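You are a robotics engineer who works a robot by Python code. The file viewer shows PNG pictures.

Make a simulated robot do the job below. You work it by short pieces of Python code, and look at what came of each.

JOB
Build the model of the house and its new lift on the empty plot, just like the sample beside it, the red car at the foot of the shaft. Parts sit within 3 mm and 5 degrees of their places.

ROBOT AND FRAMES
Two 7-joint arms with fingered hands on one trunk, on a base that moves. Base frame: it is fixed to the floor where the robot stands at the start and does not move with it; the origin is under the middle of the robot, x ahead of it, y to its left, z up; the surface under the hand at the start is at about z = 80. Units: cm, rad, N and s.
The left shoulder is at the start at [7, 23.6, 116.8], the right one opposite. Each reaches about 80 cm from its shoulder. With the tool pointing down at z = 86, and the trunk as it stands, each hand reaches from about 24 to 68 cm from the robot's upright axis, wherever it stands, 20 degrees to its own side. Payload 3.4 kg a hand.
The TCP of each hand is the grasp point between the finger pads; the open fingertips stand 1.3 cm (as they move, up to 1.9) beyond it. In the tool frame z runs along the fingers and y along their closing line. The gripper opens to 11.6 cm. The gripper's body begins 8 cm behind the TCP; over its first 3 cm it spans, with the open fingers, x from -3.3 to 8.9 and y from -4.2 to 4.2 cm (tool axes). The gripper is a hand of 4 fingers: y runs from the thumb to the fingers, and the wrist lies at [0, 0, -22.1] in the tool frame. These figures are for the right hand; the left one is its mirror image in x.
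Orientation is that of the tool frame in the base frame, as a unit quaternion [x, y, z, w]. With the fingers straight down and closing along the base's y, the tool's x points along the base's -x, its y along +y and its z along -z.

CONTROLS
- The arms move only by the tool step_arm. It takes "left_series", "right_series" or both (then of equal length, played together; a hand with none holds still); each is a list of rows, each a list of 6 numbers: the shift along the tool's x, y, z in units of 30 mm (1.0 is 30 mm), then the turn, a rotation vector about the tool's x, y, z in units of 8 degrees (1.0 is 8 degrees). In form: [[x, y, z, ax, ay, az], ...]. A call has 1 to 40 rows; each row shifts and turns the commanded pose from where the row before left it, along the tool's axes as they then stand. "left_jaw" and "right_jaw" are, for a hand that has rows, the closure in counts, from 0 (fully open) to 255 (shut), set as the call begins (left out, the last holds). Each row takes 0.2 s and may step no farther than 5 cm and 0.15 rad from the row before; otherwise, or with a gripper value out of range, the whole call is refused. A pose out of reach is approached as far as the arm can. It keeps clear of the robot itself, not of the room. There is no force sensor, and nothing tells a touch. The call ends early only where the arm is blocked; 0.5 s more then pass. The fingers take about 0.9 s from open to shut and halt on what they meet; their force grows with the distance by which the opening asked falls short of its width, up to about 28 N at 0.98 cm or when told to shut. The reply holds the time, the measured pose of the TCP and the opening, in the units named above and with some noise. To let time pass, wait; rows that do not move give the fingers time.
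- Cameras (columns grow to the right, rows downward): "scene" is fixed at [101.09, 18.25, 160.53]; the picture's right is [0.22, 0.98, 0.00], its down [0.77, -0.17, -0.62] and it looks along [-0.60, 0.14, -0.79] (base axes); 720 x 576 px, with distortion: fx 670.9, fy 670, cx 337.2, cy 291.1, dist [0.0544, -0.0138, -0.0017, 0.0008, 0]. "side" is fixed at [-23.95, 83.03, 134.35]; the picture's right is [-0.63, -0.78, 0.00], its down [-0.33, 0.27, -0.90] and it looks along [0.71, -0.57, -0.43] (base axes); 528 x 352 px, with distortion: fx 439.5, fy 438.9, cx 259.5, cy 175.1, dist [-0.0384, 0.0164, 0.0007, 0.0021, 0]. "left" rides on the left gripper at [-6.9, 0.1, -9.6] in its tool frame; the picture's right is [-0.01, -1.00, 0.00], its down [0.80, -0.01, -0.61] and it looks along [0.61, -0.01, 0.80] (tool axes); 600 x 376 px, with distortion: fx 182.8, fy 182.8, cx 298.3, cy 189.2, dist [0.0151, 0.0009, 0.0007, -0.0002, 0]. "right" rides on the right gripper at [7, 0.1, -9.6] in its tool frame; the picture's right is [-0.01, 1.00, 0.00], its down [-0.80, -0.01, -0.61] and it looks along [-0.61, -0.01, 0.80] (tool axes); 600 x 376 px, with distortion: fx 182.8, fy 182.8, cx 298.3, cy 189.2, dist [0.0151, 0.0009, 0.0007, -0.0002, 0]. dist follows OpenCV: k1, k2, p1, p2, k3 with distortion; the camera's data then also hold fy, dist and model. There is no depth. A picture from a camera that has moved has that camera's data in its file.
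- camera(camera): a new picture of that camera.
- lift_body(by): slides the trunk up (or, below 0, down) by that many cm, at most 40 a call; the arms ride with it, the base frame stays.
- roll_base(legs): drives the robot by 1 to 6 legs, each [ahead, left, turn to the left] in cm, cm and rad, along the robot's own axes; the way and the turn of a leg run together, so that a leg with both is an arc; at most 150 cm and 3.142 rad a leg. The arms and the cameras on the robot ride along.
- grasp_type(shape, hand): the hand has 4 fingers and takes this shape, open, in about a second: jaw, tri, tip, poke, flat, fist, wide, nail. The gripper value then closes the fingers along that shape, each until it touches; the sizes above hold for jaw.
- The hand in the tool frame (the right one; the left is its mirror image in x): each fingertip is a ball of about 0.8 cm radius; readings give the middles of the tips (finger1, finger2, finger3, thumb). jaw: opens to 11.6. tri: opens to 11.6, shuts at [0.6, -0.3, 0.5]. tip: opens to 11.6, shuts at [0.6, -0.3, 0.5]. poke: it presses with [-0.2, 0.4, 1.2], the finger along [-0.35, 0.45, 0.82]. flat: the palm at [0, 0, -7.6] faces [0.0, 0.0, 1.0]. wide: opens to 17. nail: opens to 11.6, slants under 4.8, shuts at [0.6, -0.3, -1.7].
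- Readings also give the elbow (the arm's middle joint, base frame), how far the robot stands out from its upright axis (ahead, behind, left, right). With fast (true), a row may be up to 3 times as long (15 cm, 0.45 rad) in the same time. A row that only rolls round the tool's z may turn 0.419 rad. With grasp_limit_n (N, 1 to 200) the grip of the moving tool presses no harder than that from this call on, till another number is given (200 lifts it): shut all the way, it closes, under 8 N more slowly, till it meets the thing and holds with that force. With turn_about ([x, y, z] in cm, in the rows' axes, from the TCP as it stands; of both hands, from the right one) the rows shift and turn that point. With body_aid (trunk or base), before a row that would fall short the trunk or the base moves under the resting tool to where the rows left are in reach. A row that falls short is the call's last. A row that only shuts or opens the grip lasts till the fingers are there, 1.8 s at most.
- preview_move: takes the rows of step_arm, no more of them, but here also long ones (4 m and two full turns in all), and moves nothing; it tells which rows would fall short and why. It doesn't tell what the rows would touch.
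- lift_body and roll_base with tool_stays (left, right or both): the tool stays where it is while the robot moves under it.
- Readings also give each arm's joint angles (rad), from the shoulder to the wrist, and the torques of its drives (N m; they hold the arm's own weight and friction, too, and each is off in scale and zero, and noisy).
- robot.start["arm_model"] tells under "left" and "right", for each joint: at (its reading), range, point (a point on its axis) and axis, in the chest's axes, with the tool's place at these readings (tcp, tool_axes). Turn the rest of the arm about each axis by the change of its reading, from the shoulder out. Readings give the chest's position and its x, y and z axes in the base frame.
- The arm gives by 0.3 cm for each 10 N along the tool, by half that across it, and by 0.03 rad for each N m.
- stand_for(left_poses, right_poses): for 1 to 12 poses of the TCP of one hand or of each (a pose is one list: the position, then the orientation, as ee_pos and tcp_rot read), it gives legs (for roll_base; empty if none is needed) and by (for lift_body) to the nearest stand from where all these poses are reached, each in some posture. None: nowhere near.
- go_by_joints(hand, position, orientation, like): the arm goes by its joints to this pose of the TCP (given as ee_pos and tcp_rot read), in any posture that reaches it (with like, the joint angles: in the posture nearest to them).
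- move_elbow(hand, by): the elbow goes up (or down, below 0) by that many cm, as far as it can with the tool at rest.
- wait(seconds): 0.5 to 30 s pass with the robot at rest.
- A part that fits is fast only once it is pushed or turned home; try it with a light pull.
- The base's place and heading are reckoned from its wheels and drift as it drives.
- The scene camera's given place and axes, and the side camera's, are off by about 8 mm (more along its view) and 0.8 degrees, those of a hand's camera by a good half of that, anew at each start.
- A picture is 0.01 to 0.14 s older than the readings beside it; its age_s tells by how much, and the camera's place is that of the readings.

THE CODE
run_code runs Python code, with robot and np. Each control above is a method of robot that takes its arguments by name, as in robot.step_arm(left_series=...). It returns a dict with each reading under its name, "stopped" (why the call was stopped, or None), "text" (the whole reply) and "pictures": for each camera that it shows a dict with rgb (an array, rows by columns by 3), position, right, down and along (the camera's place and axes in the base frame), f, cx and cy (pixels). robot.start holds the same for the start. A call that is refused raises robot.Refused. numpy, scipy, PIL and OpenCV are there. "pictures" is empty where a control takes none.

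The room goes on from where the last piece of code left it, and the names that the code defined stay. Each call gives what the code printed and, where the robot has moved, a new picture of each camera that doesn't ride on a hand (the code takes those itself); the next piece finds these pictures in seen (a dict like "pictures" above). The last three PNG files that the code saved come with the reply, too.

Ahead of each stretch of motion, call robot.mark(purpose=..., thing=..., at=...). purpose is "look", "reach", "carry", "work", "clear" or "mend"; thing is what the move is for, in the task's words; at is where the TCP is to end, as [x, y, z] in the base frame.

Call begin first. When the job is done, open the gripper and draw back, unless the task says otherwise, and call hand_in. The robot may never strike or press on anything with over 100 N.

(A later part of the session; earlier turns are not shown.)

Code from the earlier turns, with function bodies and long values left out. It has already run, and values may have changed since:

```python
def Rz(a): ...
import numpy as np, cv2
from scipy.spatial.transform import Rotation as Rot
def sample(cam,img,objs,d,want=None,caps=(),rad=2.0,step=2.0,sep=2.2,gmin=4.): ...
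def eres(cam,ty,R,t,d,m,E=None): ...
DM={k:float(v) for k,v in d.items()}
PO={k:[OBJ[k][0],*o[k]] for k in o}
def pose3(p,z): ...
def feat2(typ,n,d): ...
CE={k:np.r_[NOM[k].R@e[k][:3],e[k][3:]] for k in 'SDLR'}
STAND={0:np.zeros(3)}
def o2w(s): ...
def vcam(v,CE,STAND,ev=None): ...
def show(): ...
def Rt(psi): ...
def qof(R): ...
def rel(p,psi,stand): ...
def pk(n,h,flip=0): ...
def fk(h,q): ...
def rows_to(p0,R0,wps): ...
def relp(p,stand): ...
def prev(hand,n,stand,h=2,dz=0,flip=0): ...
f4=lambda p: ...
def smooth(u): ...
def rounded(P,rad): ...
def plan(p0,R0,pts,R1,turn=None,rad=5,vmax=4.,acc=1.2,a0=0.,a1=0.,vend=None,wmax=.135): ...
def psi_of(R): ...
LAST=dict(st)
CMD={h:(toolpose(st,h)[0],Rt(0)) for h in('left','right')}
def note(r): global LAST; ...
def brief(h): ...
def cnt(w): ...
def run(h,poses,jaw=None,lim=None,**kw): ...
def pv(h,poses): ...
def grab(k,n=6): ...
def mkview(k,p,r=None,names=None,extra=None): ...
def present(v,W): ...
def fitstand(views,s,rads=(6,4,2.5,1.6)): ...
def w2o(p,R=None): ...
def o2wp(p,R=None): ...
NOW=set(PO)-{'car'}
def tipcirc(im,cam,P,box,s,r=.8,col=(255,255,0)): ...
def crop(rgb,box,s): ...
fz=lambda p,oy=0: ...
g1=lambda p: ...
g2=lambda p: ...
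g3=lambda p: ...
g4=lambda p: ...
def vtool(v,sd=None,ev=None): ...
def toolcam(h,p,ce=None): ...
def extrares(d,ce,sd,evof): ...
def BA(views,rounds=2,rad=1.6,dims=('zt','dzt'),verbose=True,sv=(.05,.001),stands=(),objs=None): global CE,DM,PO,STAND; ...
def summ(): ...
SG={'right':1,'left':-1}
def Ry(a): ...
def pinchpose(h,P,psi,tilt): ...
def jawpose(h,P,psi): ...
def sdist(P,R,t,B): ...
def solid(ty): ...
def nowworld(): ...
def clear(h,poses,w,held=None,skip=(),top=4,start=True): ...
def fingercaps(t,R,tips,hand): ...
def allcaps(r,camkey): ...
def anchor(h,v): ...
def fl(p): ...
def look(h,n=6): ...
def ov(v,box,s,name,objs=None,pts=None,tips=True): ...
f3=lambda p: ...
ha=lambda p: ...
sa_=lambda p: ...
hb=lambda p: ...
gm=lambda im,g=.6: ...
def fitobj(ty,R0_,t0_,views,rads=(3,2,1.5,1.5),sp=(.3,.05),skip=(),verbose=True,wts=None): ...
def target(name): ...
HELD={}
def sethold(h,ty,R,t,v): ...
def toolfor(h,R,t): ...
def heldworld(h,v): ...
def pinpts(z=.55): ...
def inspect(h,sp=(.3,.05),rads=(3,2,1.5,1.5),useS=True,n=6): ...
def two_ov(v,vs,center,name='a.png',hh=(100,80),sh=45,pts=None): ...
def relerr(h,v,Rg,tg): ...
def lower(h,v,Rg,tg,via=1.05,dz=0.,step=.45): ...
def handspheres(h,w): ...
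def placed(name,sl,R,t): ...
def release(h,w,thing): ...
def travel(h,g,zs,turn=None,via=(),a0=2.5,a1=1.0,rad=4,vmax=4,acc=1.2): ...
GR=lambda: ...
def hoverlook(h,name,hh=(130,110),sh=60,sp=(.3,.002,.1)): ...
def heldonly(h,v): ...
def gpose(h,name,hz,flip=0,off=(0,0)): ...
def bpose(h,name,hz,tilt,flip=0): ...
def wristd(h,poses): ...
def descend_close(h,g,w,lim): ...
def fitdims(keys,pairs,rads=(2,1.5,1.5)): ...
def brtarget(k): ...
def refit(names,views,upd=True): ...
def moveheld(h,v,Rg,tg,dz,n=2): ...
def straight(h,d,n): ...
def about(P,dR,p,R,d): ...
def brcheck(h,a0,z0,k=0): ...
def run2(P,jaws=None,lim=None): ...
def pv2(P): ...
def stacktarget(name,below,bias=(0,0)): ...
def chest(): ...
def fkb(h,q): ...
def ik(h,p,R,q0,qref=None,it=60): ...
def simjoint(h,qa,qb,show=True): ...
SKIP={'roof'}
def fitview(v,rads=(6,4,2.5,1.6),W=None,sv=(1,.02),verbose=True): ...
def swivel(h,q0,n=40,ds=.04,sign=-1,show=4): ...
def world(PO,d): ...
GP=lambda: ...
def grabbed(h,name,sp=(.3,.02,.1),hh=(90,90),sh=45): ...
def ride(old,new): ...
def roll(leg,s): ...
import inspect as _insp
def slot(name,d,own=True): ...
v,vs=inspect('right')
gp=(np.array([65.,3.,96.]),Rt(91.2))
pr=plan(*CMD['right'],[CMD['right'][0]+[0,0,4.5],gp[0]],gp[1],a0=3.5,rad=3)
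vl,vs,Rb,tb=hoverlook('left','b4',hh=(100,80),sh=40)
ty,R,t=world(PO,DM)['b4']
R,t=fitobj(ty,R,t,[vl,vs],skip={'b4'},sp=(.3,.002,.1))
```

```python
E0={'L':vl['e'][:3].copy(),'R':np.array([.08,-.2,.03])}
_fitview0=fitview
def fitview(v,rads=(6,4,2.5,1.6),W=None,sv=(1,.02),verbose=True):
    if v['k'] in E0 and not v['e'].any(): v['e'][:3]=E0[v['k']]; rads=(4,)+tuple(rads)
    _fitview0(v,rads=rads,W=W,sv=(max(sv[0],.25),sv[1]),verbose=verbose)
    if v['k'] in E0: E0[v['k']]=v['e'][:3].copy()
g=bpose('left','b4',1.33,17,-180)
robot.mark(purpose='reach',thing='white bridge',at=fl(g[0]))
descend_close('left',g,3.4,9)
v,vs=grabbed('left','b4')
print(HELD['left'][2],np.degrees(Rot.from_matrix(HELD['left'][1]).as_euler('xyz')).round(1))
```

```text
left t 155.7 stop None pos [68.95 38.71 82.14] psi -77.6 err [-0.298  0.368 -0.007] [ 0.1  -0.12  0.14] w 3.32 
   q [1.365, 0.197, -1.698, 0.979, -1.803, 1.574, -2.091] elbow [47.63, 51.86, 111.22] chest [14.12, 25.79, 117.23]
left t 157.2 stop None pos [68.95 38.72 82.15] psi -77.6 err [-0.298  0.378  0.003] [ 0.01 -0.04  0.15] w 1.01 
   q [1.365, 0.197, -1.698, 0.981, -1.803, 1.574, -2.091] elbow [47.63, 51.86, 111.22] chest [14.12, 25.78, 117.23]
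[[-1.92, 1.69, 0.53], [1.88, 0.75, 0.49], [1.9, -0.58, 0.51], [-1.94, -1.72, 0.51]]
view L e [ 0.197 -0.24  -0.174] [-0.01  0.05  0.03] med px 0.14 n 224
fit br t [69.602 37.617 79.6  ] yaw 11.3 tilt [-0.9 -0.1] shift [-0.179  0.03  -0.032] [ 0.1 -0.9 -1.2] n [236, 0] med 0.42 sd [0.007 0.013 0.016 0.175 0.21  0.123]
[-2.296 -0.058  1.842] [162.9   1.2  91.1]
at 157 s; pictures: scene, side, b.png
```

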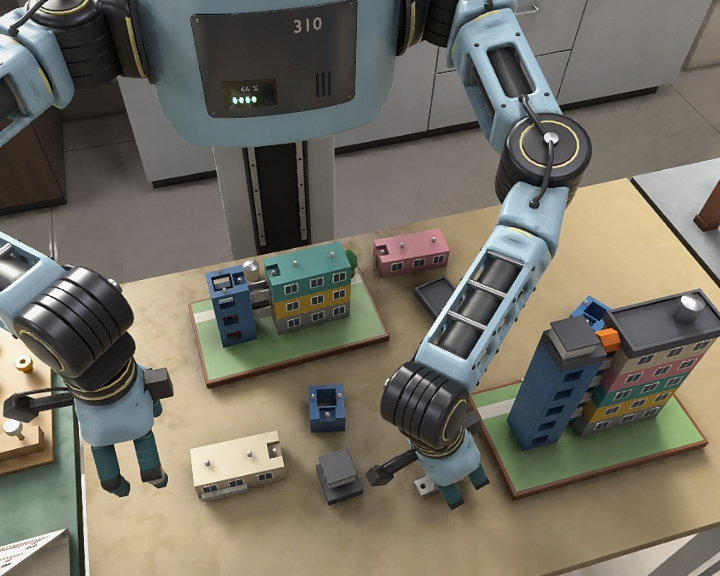

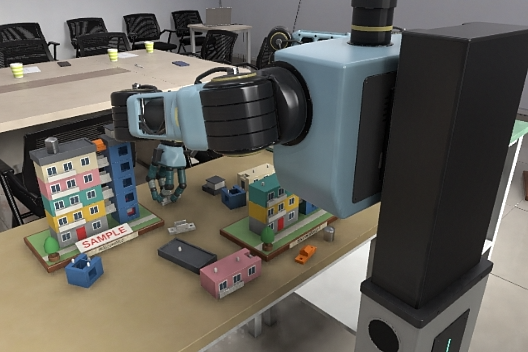

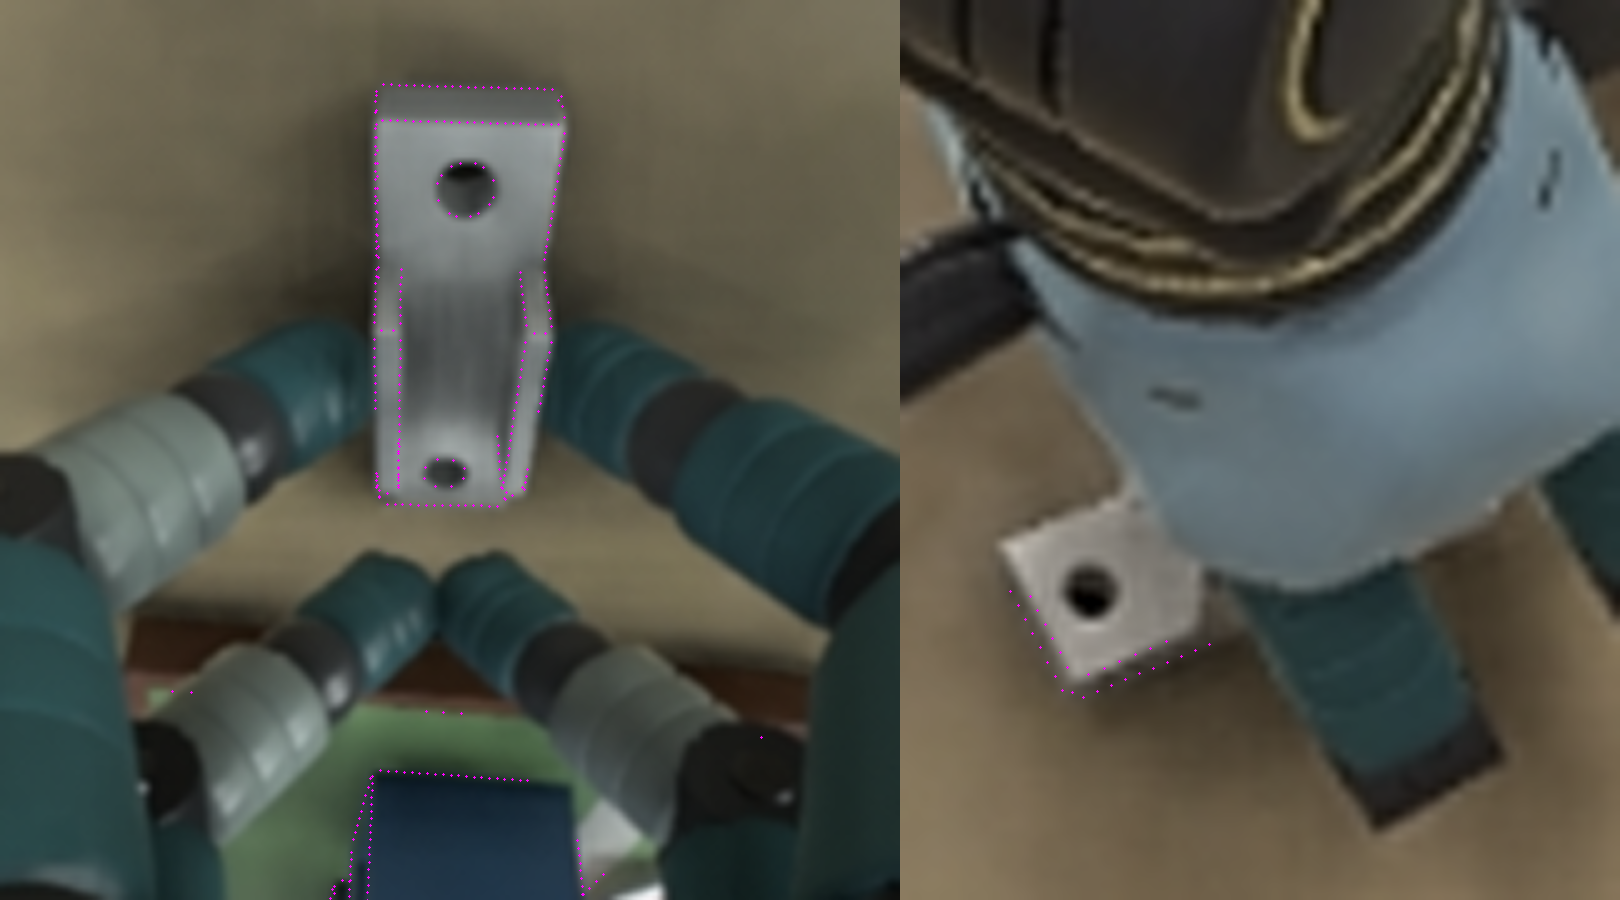

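```python
PO['p_st2'][1:4]=[41.205,26.205,np.radians(5.87)]; PO['p_sh2'][1:4]=[42.283,15.215,np.radians(5.35)]
Rg,tg=brtarget(2)
gh=toolfor('left',Rg,tg+[0,0,1.5]); print(gh[0],np.degrees(np.arctan2(-gh[1][1,0],-gh[1][0,0])))
poses=travel('left',gh,zs=gh[0][2]+1.8,rad=4)
wristd('left',poses); clear('left',poses,2,held=HELD['left'],start=False,top=8); pv('left',poses+[toolfor('left',Rg,tg)]); clear('left',[toolfor('left',Rg,tg)],0.3,start=False)
print(np.array([p for p,R in poses]).round(1))
```

```text
pin spacing 4.643 yaw 5.42 vs nominal [0.015 0.006 0.   ]
[41.529 20.142 95.807] -83.73081945333763
wrist distance 41.7 .. 54.2
clear [('p_st2/part', (0.7, 14)), ('p_sh2/part', (0.7, 14)), ('p_st2', (1.38, 14)), ('table/part', (1.59, 0)), ('p_sh2', (1.68, 14)), ('table', (1.79, 0)), ('p_br1/part', (3.38, 14)), ('p_br1', (3.65, 14))] of 16
preview 17 rows: every row is in reach
clear [('p_st2', (0.48, 0)), ('p_sh2', (0.81, 0)), ('p_br1', (2.05, 0)), ('p_st1', (3.39, 0))] of 1
[[69.1 38.4 82.8]
 [69.1 38.4 84.6]
 [69.1 38.4 87.4]
 [69.1 38.4 91.1]
 [69.  38.3 94.9]
 [67.  37.  97.4]
 [63.9 34.9 97.6]
 [60.8 32.9 97.6]
 [57.6 30.8 97.6]
 [54.5 28.7 97.6]
 [51.4 26.7 97.6]
 [48.3 24.6 97.6]
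 [45.2 22.6 97.6]
 [42.8 21.  97.4]
 [41.6 20.2 96.5]
 [41.5 20.1 95.8]]
at 157 s; pictures: scene, side
```

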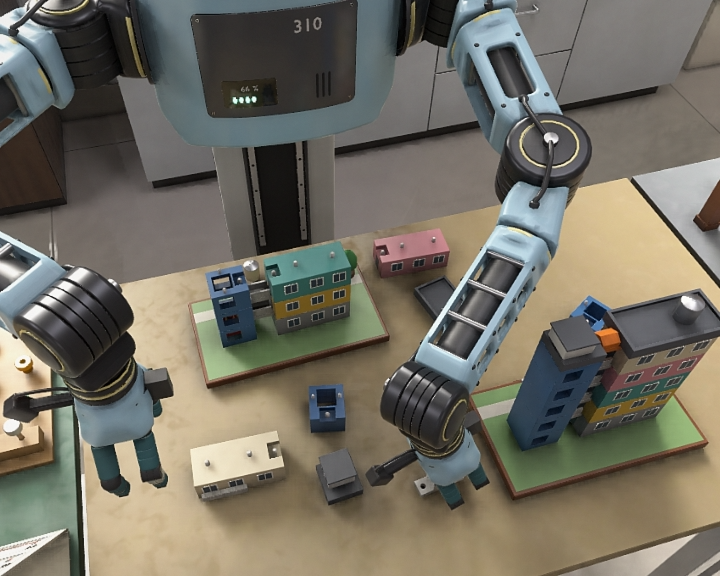

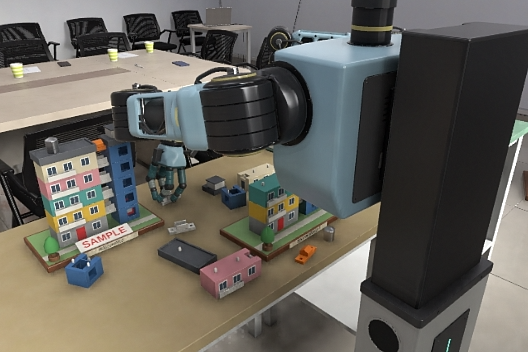

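```python
robot.mark(purpose='carry',thing='white bridge',at=fl(toolfor('left',Rg,tg)[0]))
run('left',poses)
v,vs=inspect('left')
refit(['p_st2','p_sh2'],[v,vs],upd=False)
relerr('left',v,Rg,tg); two_ov(v,vs,tg+[0,0,1.],hh=(75,75),sh=35)
```

```text
left t 160.9 stop None pos [41.31 20.41 95.91] psi -83.7 err [-0.219  0.268  0.103] [ 0.14 -0.17 -0.19] w 1.09 
   q [1.71, -0.093, -1.653, 1.77, -1.33, 1.724, -1.175] elbow [47.61, 43.82, 120.42] chest [14.14, 25.71, 116.73]
view L e [ 0.177 -0.256  0.036] [-0.1   0.22  0.05] med px 0.23 n 1050
fit br t [41.875 19.165 93.539] yaw 6.0 tilt [-0.4 -0.6] shift [ 0.026 -0.059  0.094] [ 0.7 -0.3  0.7] n [219, 54] med 0.53 sd [0.007 0.008 0.01  0.152 0.228 0.117]
fit st t [41.228 26.2   88.915] yaw 5.9 tilt [-0.2  0.2] shift [ 0.023 -0.005  0.043] [-0.2 -0.2  0.1] n [85, 151] med 0.48 sd [0.011 0.01  0.013 0.117 0.124 0.114]
fit sh t [42.297 15.207 88.884] yaw 5.4 tilt [-0.4 -0. ] shift [ 0.014 -0.008  0.012] [ 0.  -0.4  0. ] n [275, 164] med 0.47 sd [0.008 0.007 0.006 0.096 0.128 0.068]
part vs seat (seat axes): d [-0.035 -0.051  1.667] rot [ 0.59 -0.44  0.56]
at 161 s; pictures: scene, side, a.png
```

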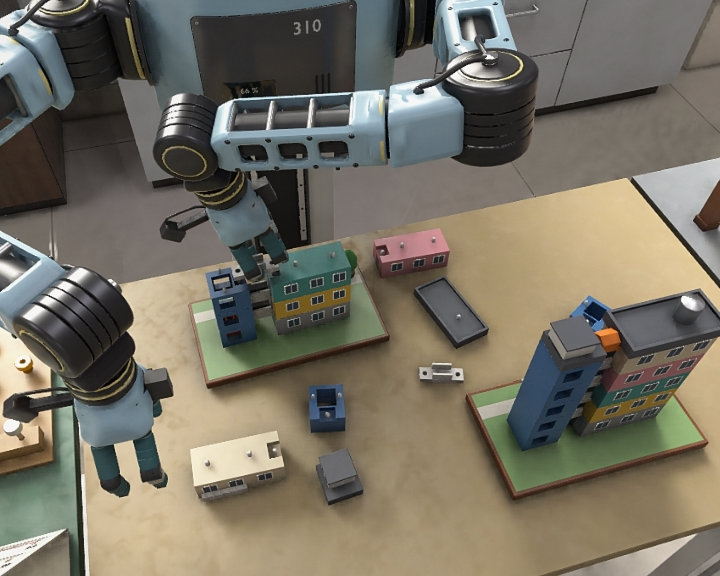

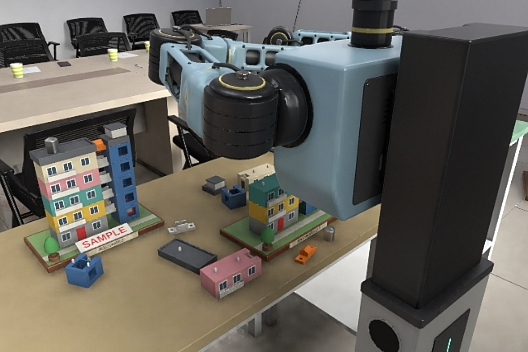

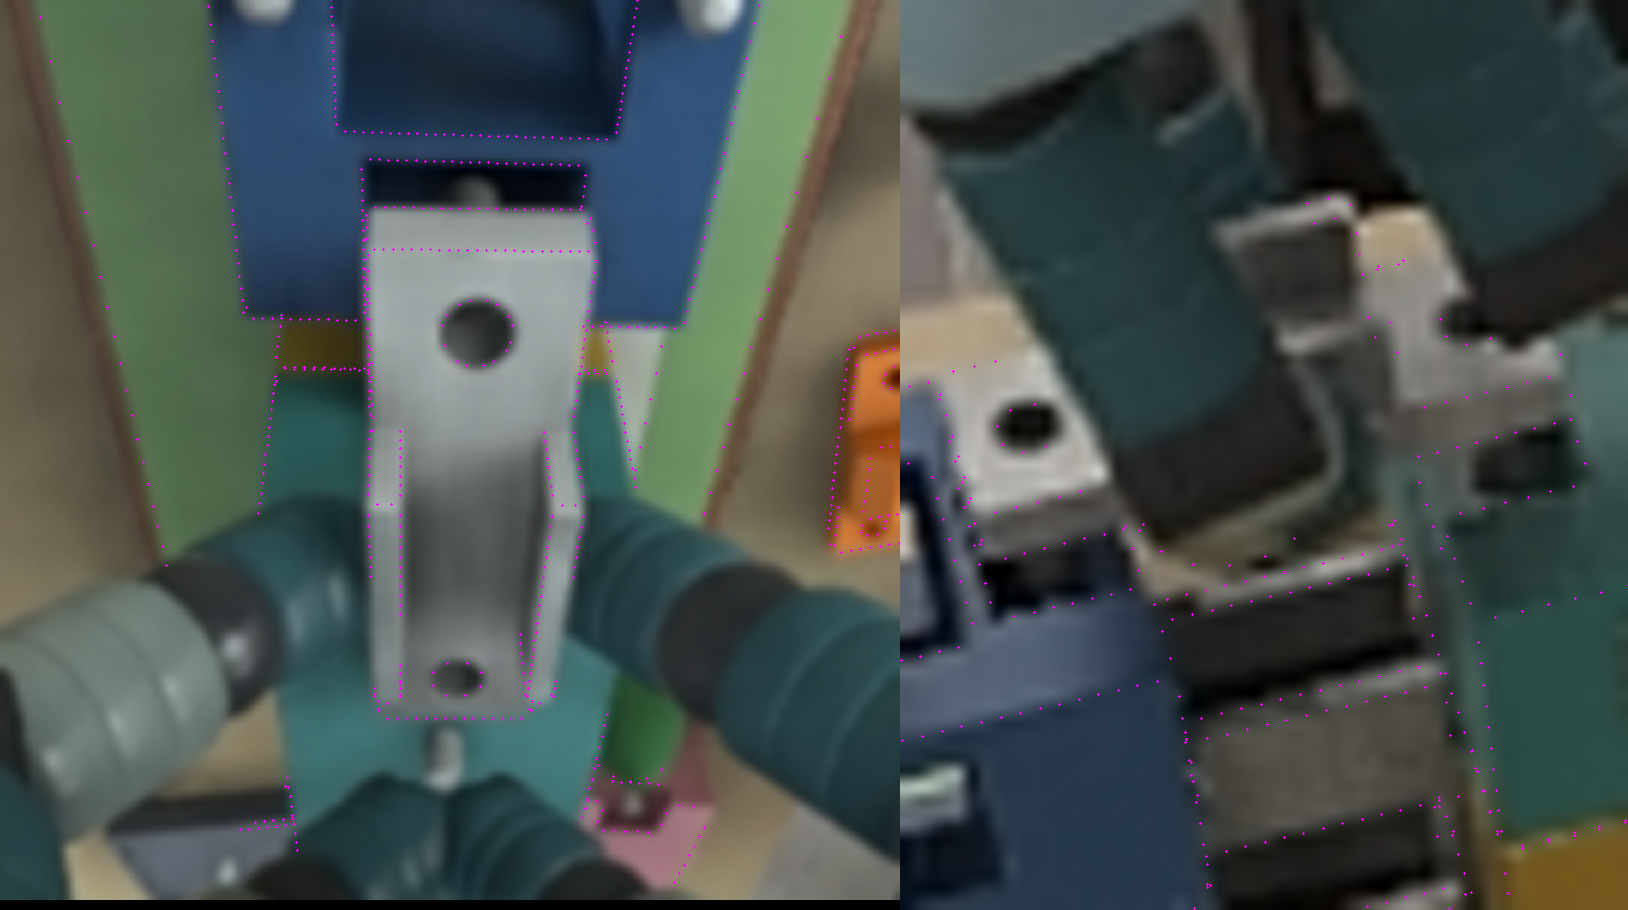

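```python
PO['p_st2'][1:4]=[41.215,26.203,np.radians(5.87)]; PO['p_sh2'][1:4]=[42.29,15.21,np.radians(5.4)]
Rg,tg=brtarget(2)
moveheld('left',v,Rg,tg+Rg@[0,-.035,0],1.0)
v,vs=brcheck('left',0,1.0,k=2)
```

```text
pin spacing 4.646 yaw 5.36 vs nominal [0.023 0.002 0.   ]
left t 161.8 stop None pos [41.48 20.45 95.19] psi -84.3 err [-0.07   0.257 -0.003] [ 0.46  0.22 -0.09] w 1.09 
   q [1.696, -0.086, -1.663, 1.77, -1.342, 1.71, -1.19] elbow [47.74, 43.93, 120.1] chest [14.14, 25.71, 116.73]
view L e [ 0.298 -0.285  0.109] [0.18 0.13 0.25] med px 0.24 n 1005
fit br t [41.917 19.117 92.849] yaw 5.4 tilt [ 0.2 -0.9] shift [ 0.004 -0.098 -0.023] [0.9 0.2 0. ] n [211, 33] med 0.6 sd [0.007 0.01  0.013 0.165 0.234 0.125]
part vs seat (seat axes): d [-0.005 -0.098  0.977] rot [0.92 0.13 0.03]
fit st t [41.202 26.161 88.874] yaw 6.1 tilt [-0.2  0.3] shift [-0.013 -0.042  0.002] [-0.3 -0.2  0.2] n [59, 137] med 0.42 sd [0.011 0.01  0.012 0.118 0.122 0.114]
fit sh t [42.312 15.226 88.883] yaw 5.3 tilt [-0.4  0.1] shift [0.022 0.016 0.011] [-0.  -0.4 -0.1] n [216, 153] med 0.55 sd [0.009 0.007 0.007 0.117 0.138 0.082]
p_st2 end of deck [ 0.002 -4.023  4.026] hole [-0.007 -4.78   4.014]
p_sh2 end of deck [-0.028  0.854  3.928] hole [-0.029  1.612  3.94 ]
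at 162 s; pictures: scene, side, a.png
```

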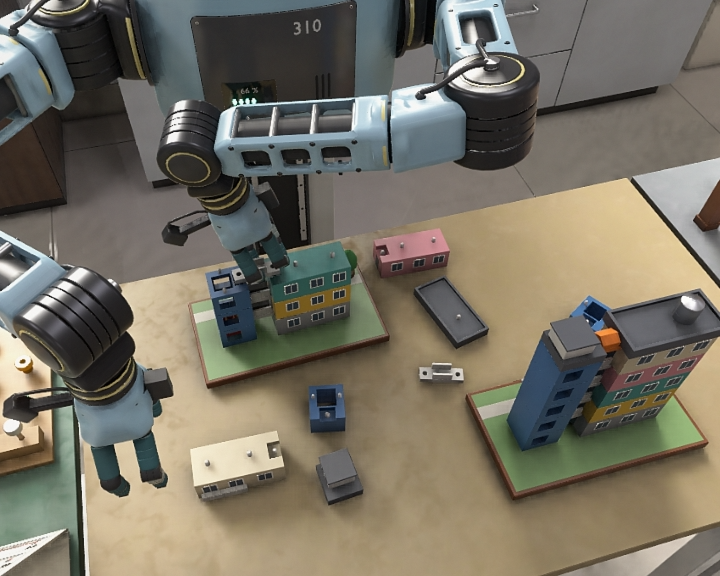

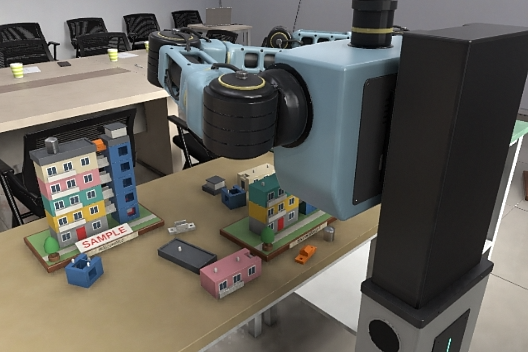

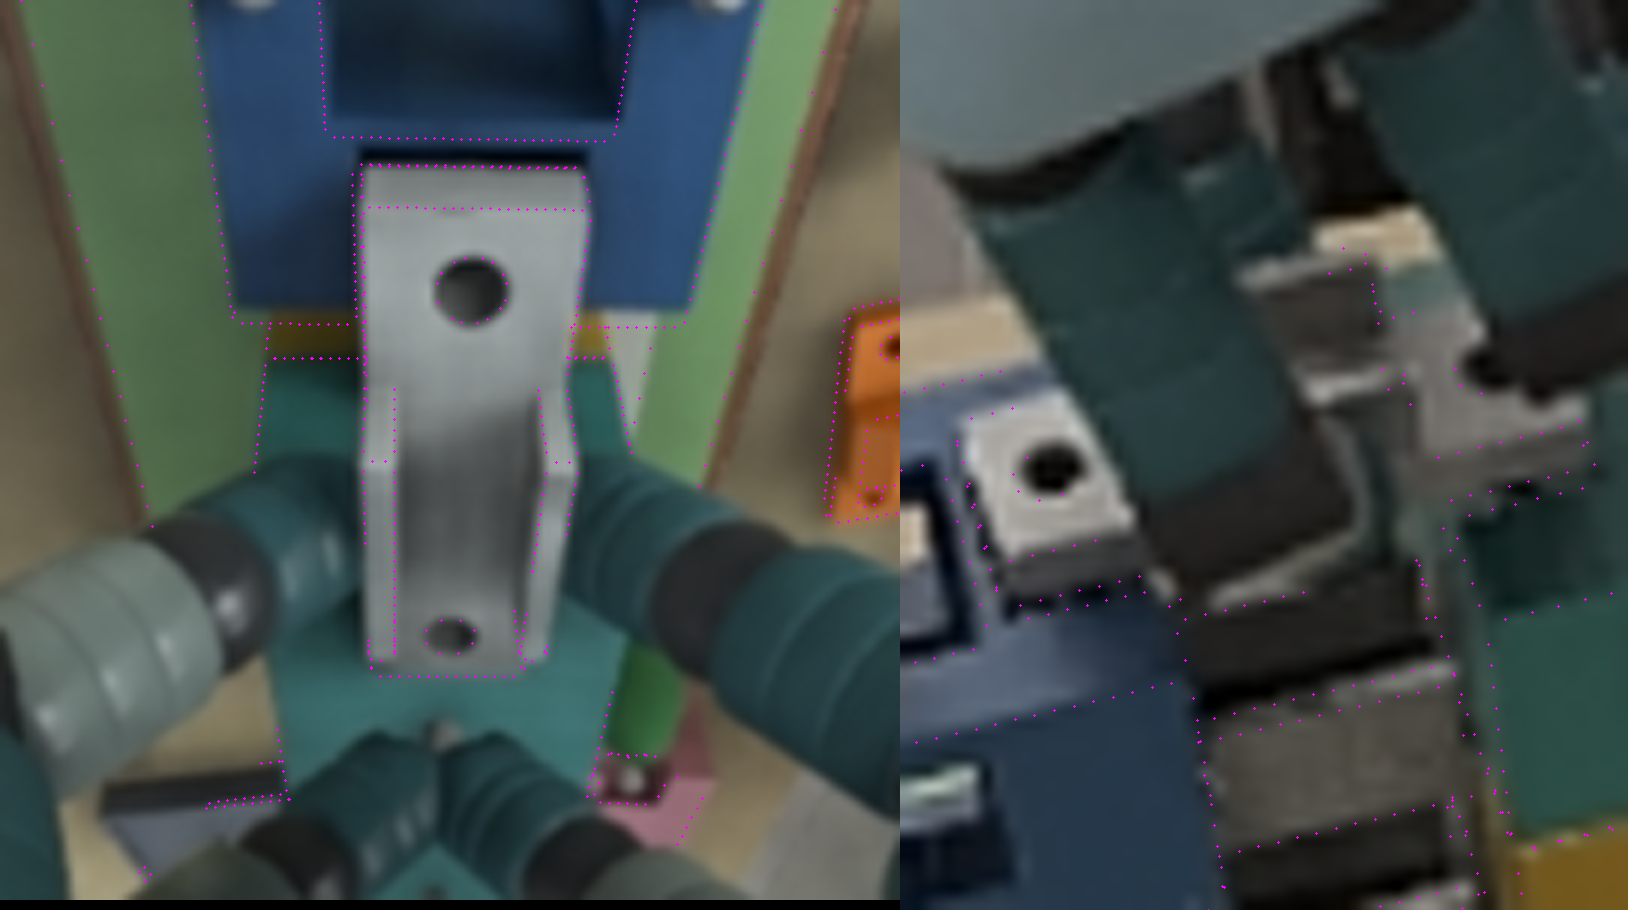

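```python
PO['p_st2'][1:4]=[41.215,26.203,np.radians(5.87)]; PO['p_sh2'][1:4]=[42.29,15.21,np.radians(5.4)]
def viewscore(v,rad=1.6):
    W=world(PO,DM); ob=present(v,W); want=set(ob)-SKIP; ob.update(v['extra']); c=vcam(v,CE,STAND)
    mm=sample(c,v['img'],ob,DM,want=want,caps=v['caps'],rad=rad)[0]
    r=np.concatenate([eres(c,*W[k],DM,m) for k,m in mm.items()]); w=np.concatenate([np.minimum(1,m[4]/15) for m in mm.values()])
    return float((w*np.exp(-r**2/(2*.35**2))).sum())
def bestfit(v,inits,sv=(.25,.003),rads=(2.5,2,1.6,1.6)):
    res=[]
    for e in inits:
        v['e']=np.r_[e,0,0,0]+1e-6; _fitview0(v,rads=rads,sv=sv,verbose=False); res.append((viewscore(v),v['e'].copy()))
    for s,e in res: print(round(s),e[:3].round(3),np.degrees(e[3:]).round(2))
    v['e']=max(res,key=lambda q:q[0])[1]; E0[v['k']]=v['e'][:3].copy()
bestfit(v,[[.18,-.25,.04],[.18,-.1,.04],[.18,-.4,.04],[.1,-.2,-.1],[.3,-.28,.1]])
ty,R,t=heldworld('left',v); R,t=fitobj(ty,R,t,[v,vs],sp=(.3,.05,.05)); v['extra']={'held':(ty,R,t)}; vs['extra']={'held':(ty,R,t)}; sethold('left',ty,R,t,v)
relerr('left',v,Rg,tg); refit(['p_st2','p_sh2'],[v,vs],upd=False); two_ov(v,vs,tg+[0,0,1.],hh=(75,75),sh=35)
```

```text
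619 [ 0.298 -0.285  0.109] [0.18 0.13 0.25]
668 [ 0.27  -0.079  0.176] [-0.23  0.1   0.11]
617 [ 0.298 -0.287  0.108] [0.18 0.13 0.25]
616 [ 0.298 -0.287  0.108] [0.19 0.13 0.25]
619 [ 0.298 -0.285  0.109] [0.18 0.13 0.25]
fit br t [41.934 19.231 92.887] yaw 4.9 tilt [-0.4 -0.3] shift [ 0.024 -0.027  0.027] [-0.2 -0.6 -0.3] n [189, 25] med 0.54 sd [0.006 0.012 0.014 0.177 0.204 0.107]
part vs seat (seat axes): d [0.023 0.013 1.015] rot [ 0.3  -0.41 -0.42]
fit st t [41.205 26.181 88.873] yaw 6.2 tilt [-0.2  0.3] shift [-0.01  -0.022  0.001] [-0.3 -0.2  0.3] n [81, 144] med 0.49 sd [0.011 0.01  0.011 0.105 0.122 0.112]
fit sh t [42.308 15.207 88.887] yaw 5.5 tilt [-0.4 -0.1] shift [ 0.018 -0.003  0.015] [ 0.1 -0.4  0.1] n [301, 162] med 0.44 sd [0.008 0.007 0.006 0.092 0.125 0.064]
at 162 s; pictures: a.png
```

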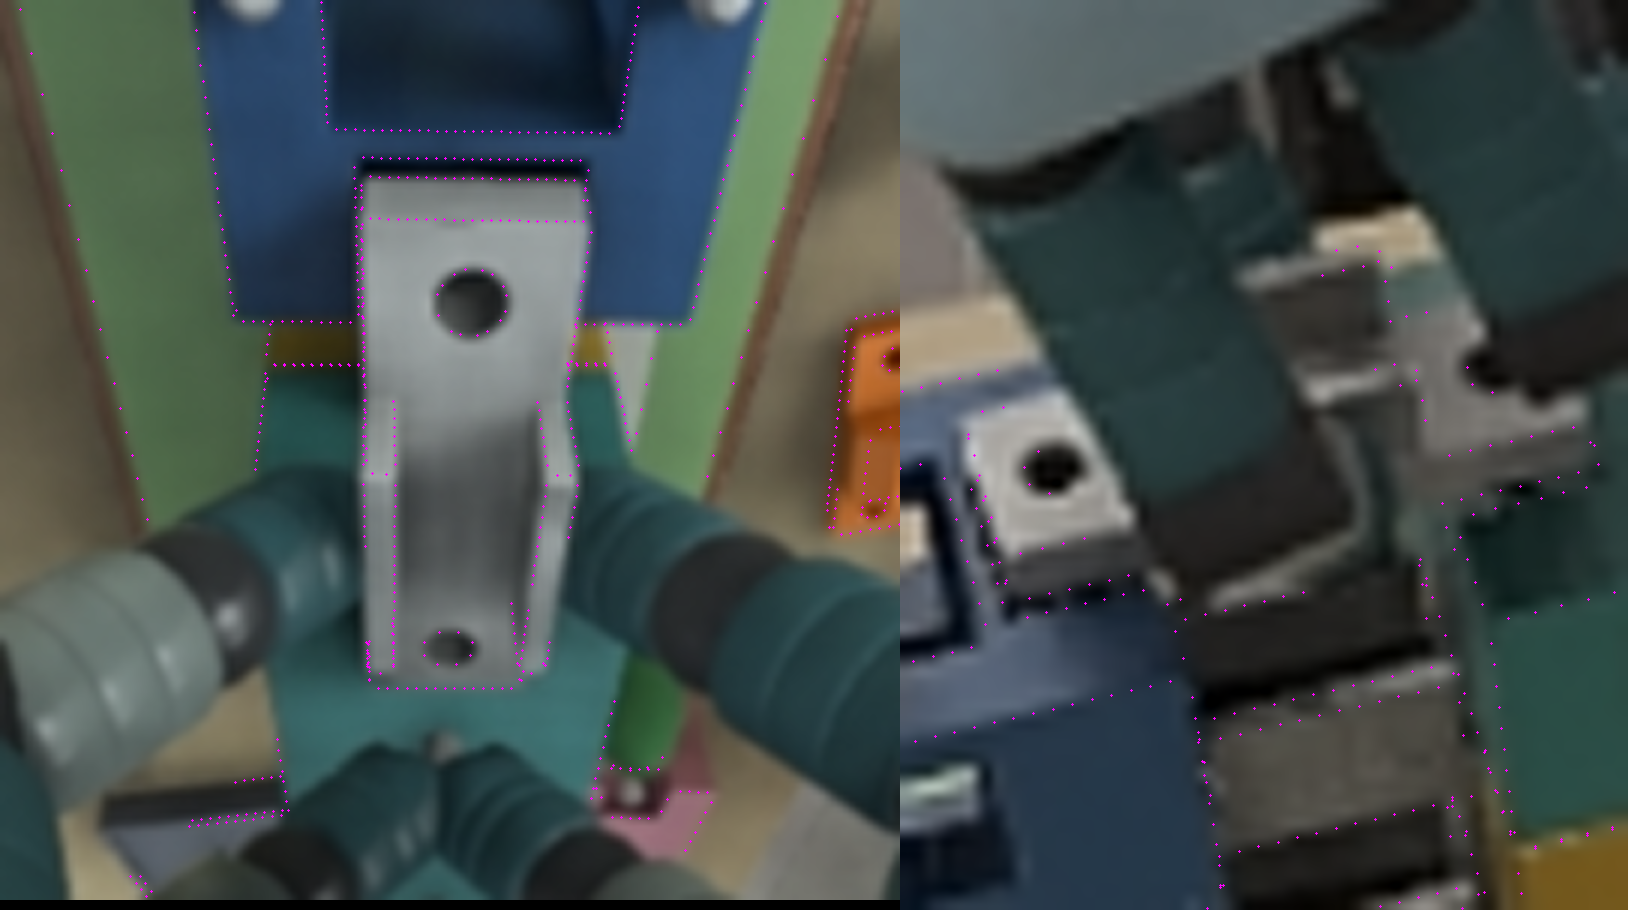

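```python
anchor('left',v)
p,R=CMD['left']; d=Rg@[-.012,-.04,0]
run('left',[(p+d+[0,0,-.15],R),(p+d+[0,0,-.45],R),(p+d+[0,0,-.75],R),(p+d+[0,0,-1.03],R)])
v=look('left'); v['extra']={'held':(HELD['left'][0],Rg,tg+[0,0,.05])}; e0=E0['L']
bestfit(v,[e0,e0+[0,.15,0],e0-[0,.15,0]])
vs=mkview('S',grab('S',4),names=set(NOW))
ty,R,t=heldworld('left',v); R,t=fitobj(ty,R,t,[v,vs],sp=(.3,.05,.05)); v['extra']={'held':(ty,R,t)}; vs['extra']={'held':(ty,R,t)}
relerr('left',v,Rg,tg); two_ov(v,vs,tg+[0,0,1.],hh=(75,75),sh=35)
```

```text
left t 163.3 stop None pos [41.32 20.47 94.19] psi -84.3 err [-0.224  0.284 -0.007] [ 0.15 -0.14 -0.23] w 1.09 
   q [1.682, -0.089, -1.682, 1.768, -1.358, 1.695, -1.192] elbow [47.71, 44.09, 119.7] chest [14.11, 25.73, 116.73]
655 [ 0.168 -0.224  0.054] [-0.15  0.32  0.13]
258 [0.268 0.051 0.558] [-0.79  0.13  0.22]
657 [ 0.166 -0.215  0.054] [-0.17  0.31  0.13]
fit br t [41.929 19.184 91.921] yaw 5.5 tilt [-0.9  0.2] shift [ 0.006 -0.006  0.021] [-0.6 -0.5  0.5] n [122, 28] med 0.75 sd [0.008 0.014 0.015 0.286 0.27  0.148]
part vs seat (seat axes): d [ 0.014 -0.032  0.049] rot [-0.27 -0.89  0.12]
at 163 s; pictures: scene, side, a.png
```

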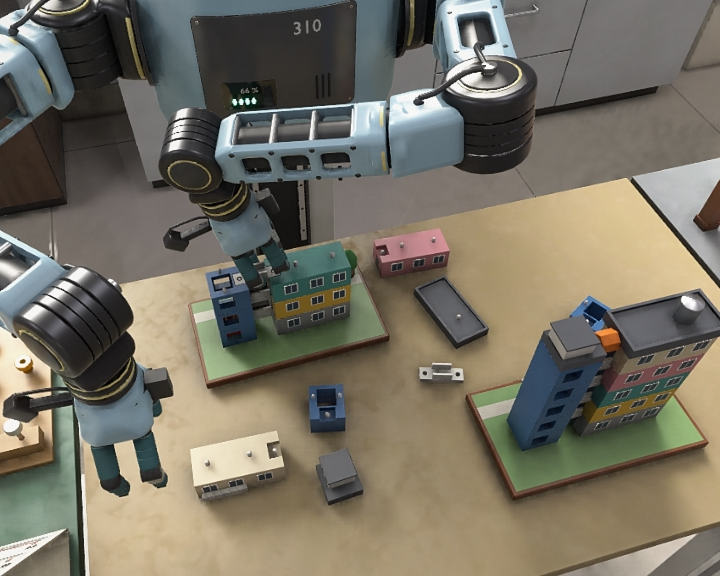

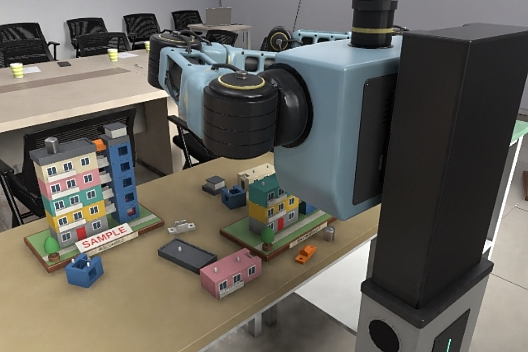

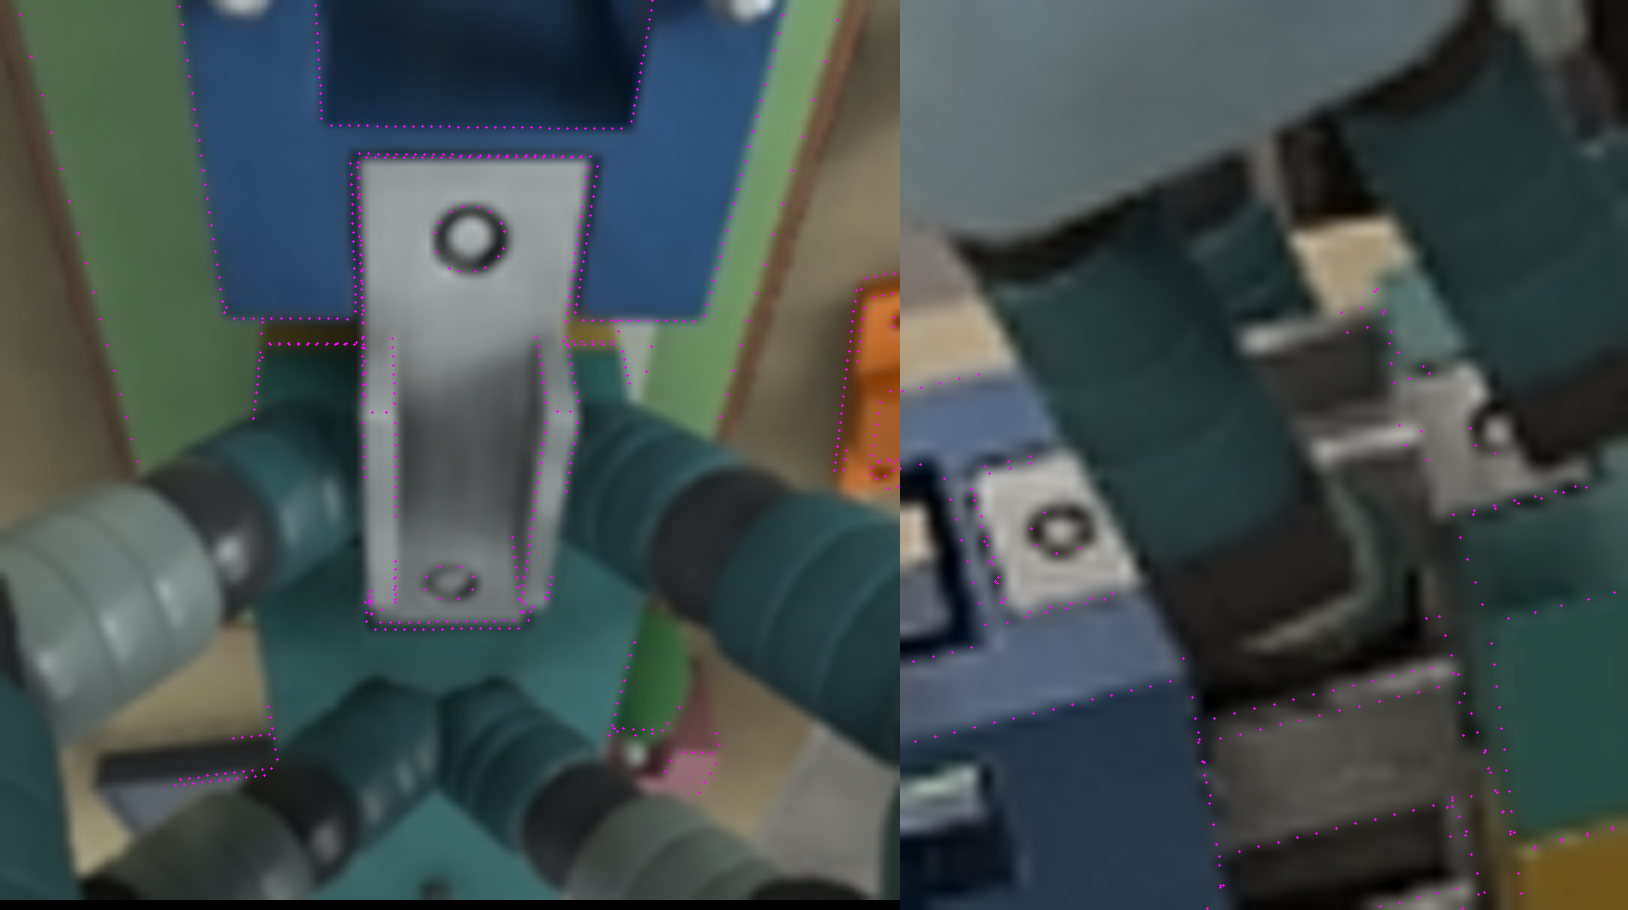

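```python
PO['p_br2']=['br',41.925,19.2,np.radians(5.4),'br2']; NOW.add('p_br2'); anchor('left',v)
release('left',3.2,'white bridge')
for h in ['left','right']:
    m=robot.start['arm_model'][h]
    print(h,[ (j['range']) for j in (m['joints'] if 'joints' in m else m) if isinstance(j,dict)])
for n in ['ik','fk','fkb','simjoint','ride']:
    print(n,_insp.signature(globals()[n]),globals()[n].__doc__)
print(LAST['chest position'],o2wp(np.array(LAST['chest position'])))
```

```text
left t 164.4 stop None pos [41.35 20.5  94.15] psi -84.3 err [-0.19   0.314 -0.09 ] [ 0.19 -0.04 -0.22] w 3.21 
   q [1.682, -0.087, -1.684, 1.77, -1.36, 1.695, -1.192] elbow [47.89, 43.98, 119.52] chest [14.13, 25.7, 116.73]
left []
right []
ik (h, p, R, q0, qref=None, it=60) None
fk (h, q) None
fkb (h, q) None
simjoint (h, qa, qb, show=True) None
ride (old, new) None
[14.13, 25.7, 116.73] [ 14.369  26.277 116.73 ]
at 164 s; pictures: scene, side
```

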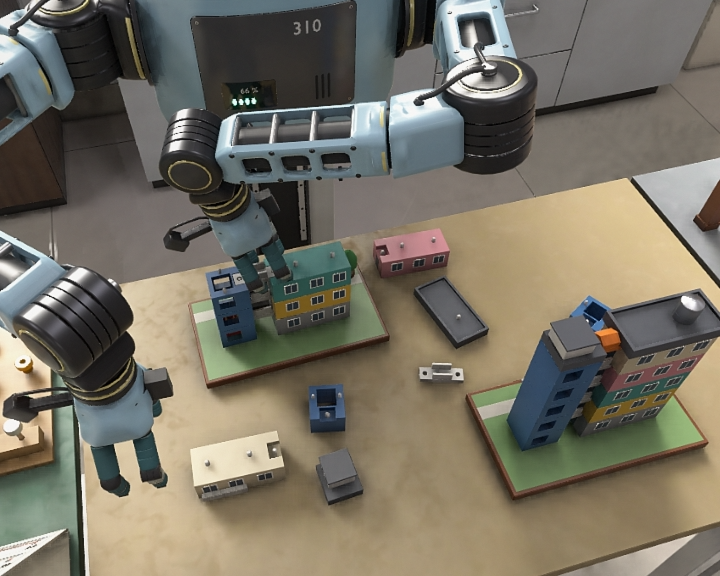

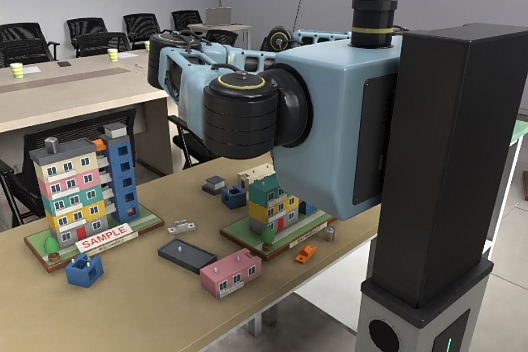

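```python
def trial(dx,dz=0):
    c0=list(LAST['chest position']); LAST['chest position']=[c0[0]+dx,c0[1],c0[2]+dz]
    try:
        T=lambda s:target(s)[2]; yw=np.degrees(PO['plot'][3]); P=lambda n,z:np.array([PO[n][1],PO[n][2],DM['zt']+z]); Y=lambda n:np.degrees(PO[n][3])
        L=[('pink',jawpose('left',P('pink',2.9),Y('pink')-90)),('pink+4',jawpose('left',P('pink',6.9),Y('pink')-90)),('st3',jawpose('left',T('st3')+[0,0,2.9],yw-90)),('se',jawpose('left',P('se',3),Y('se')+90)),('mid',jawpose('left',[45,40,99],20)),('sh3',jawpose('left',T('sh3')+[0,0,3],yw+90)),('b3',pinchpose('left',P('b3',1.33),Y('b3')+90,17)),('br3',pinchpose('left',T('br3')+[0,0,1.33],yw+90,17)),('sc',jawpose('left',P('sc',3),Y('sc')+90)),('sh4',jawpose('left',T('sh4')+[0,0,3],yw+90)),('roof',jawpose('left',P('roof',1.2),Y('roof')+90)),('roof^',jawpose('left',T('roof')+[0,0,3.2],yw+90)),('cap',pinchpose('left',P('cap',2.2),Y('cap')+90,0)),('cap^',jawpose('left',T('cap')+[0,0,4],yw+90))]
        Rr=[('cream',jawpose('right',P('cream',2.9),Y('cream')-90)),('mid',jawpose('right',[52,20,100],180)),('st4',jawpose('right',T('st4')+[0,0,2.9],yw-90)),('orange',pinchpose('right',P('orange',1.2),Y('orange')-90,17)),('br4',pinchpose('right',T('br4')+[0,0,1.2],yw-90,17)),('tank',pinchpose('right',P('tank',1.6),200,0)),('tank^',pinchpose('right',T('tank')+[0,0,3.6],200,0)),('cap',pinchpose('right',P('cap',2.2),Y('cap')+90,0)),('cap',pinchpose('right',P('cap',2.2),Y('cap')+270,17))]
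        for h,S in(('left',L),('right',Rr)):
            q=np.array(LAST[h+'_joint angles']); sh=np.array(LAST['chest position'])+[6.75,-SG[h]*23.6,0]
            for n,g in S:
                g=w2o(*g); qr=q.copy(); qr[2]=-1.5; qr[4]=-1.6; q,e=ik(h,*g,q,qref=qr); Pj=fkb(h,q)[2]
                print(h,n.ljust(7),'err %.3f'%e,'wd %.1f'%np.linalg.norm(g[0]+g[1]@[0,0,-22.1]-sh),q.round(2),'elbow',Pj[3].round(0))
    finally: LAST['chest position']=c0
trial(-11.3)
print({s:target(s)[2].round(2) for s in ['st3','sh3','br3','st4','sh4','br4','roof','tank','cap']})
```

```text
left pink    err 0.000 wd 26.6 [ 1.46  1.07 -1.92  2.4  -1.95  1.31 -1.72] elbow [ 25.  72. 114.]
left pink+4  err 0.000 wd 25.1 [ 1.38  1.12 -1.69  2.46 -1.85  1.45 -1.75] elbow [ 24.  72. 114.]
left st3     err 0.000 wd 39.4 [ 1.55  0.35 -1.5   1.86 -1.57  1.63 -1.53] elbow [ 36.  56. 117.]
left se      err 0.000 wd 46.0 [ 1.34  1.17 -1.62  1.51 -1.65  1.3  -2.2 ] elbow [ 23.  73. 114.]
left mid     err 0.000 wd 37.0 [ 1.66  0.79 -1.51  1.97 -1.47  1.66 -0.03] elbow [ 31.  66. 119.]
left sh3     err 0.000 wd 47.6 [ 1.59 -0.05 -1.53  1.44 -1.56  1.61  1.59] elbow [ 37.  45. 117.]
left b3      err 0.000 wd 48.3 [ 1.23  0.68 -1.48  1.39 -1.53  1.27  0.4 ] elbow [ 32.  64. 109.]
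left br3     err 0.000 wd 41.0 [ 1.48  0.26 -1.41  1.79 -1.64  1.43  1.62] elbow [ 37.  53. 115.]
left sc      err 0.000 wd 54.9 [ 1.39  0.01 -1.66  0.89 -1.65  1.38 -0.82] elbow [ 37.  46. 112.]
left sh4     err 0.000 wd 47.9 [ 1.69 -0.05 -1.51  1.42 -1.46  1.64  1.59] elbow [ 37.  44. 120.]
left roof    err 0.000 wd 37.4 [ 1.48  0.95 -1.89  1.95 -1.77  1.23 -0.24] elbow [ 28.  70. 114.]
left roof^   err 0.000 wd 40.5 [ 1.89  0.35 -1.59  1.81 -1.26  1.58  1.57] elbow [ 35.  55. 125.]
left cap     err 0.209 wd 62.0 [ 1.35 -0.23 -1.61  0.33 -1.64  1.38 -0.86] elbow [ 35.  40. 111.]
left cap^    err 0.000 wd 48.7 [ 1.8  -0.06 -1.49  1.37 -1.36  1.68  1.56] elbow [ 36.  44. 123.]
right cream   err 0.000 wd 55.3 [ 1.36  0.22 -1.58  0.79 -1.68  1.39  0.55] elbow [ 36.  -1. 111.]
right mid     err 0.000 wd 45.9 [ 1.62  0.39 -1.44  1.5  -1.54  1.72 -0.46] elbow [ 36.  -6. 118.]
right st4     err 0.000 wd 39.5 [ 1.59  0.32 -1.42  1.83 -1.52  1.72 -1.73] elbow [ 36.  -4. 117.]
right orange  err 0.000 wd 37.0 [ 1.36  0.06 -1.87  1.95 -1.87  1.67 -1.52] elbow [ 36.   3. 110.]
right br4     err 0.000 wd 38.5 [ 1.62  0.39 -1.43  1.87 -1.54  2.01 -1.77] elbow [ 36.  -6. 118.]
right tank    err 0.000 wd 27.8 [ 0.98  0.66 -1.56  2.33 -2.15  1.64 -0.27] elbow [ 29. -13. 104.]
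right tank^   err 0.000 wd 40.0 [ 1.56  0.22 -1.23  1.8  -1.5   1.91 -0.33] elbow [ 37.  -2. 117.]
right cap     err 1.489 wd 64.4 [ 1.35 -0.19 -1.59  0.33 -1.67  1.39 -3.  ] elbow [ 35.  10. 111.]
right cap     err 0.473 wd 67.4 [ 1.38 -0.18 -1.53  0.33 -1.62  1.67 -1.21] elbow [ 35.   9. 112.]
{'st3': array([41.18, 26.18, 92.69]), 'sh3': array([42.29, 15.23, 92.69]), 'br3': array([41.89, 19.21, 95.69]), 'st4': array([41.18, 26.18, 96.51]), 'sh4': array([42.29, 15.23, 96.51]), 'br4': array([41.89, 19.21, 99.51]), 'roof': array([ 41.18,  26.18, 100.33]), 'tank': array([ 40.98,  28.17, 101.33]), 'cap': array([ 42.29,  15.23, 100.33])}
at 164 s; pictures: none, as the robot has not moved
```

```python
g=gpose('left','pink',2.9,-180); gh=(g[0]+[10.7+2.0,-.3,7.5],g[1]); p0=CMD['left'][0]
pl=plan(*CMD['left'],[p0+[0,0,3.6],[46.5,38,97.5],gh[0]],gh[1],a0=2.5,rad=4)
wristd('left',pl); clear('left',pl,3.2,top=5); clear('left',pl,7,top=5); pv('left',pl); print(np.array([p for p,R in pl]).round(1))
```

```text
wrist distance 25.7 .. 41.6
clear [('p_br2', (0.57, 0)), ('p_st2', (0.75, 0)), ('p_sh2', (0.97, 0)), ('p_br1', (2.75, 0)), ('p_st1', (3.66, 0))] of 11
clear [('p_st2', (1.61, 0)), ('p_sh2', (1.83, 0)), ('p_br2', (2.47, 0)), ('p_br1', (3.92, 0)), ('p_st1', (4.21, 0))] of 11
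preview 11 rows: every row is in reach
[[41.5 20.2 95. ]
 [41.7 20.7 96.8]
 [42.4 23.3 97.7]
 [43.3 26.7 97.7]
 [44.3 30.1 97.7]
 [45.3 33.6 97.6]
 [46.  37.  97. ]
 [46.1 39.8 95. ]
 [45.8 41.5 92.8]
 [45.6 42.6 91.3]
 [45.5 43.1 90.7]]
at 164 s; pictures: scene, side
```

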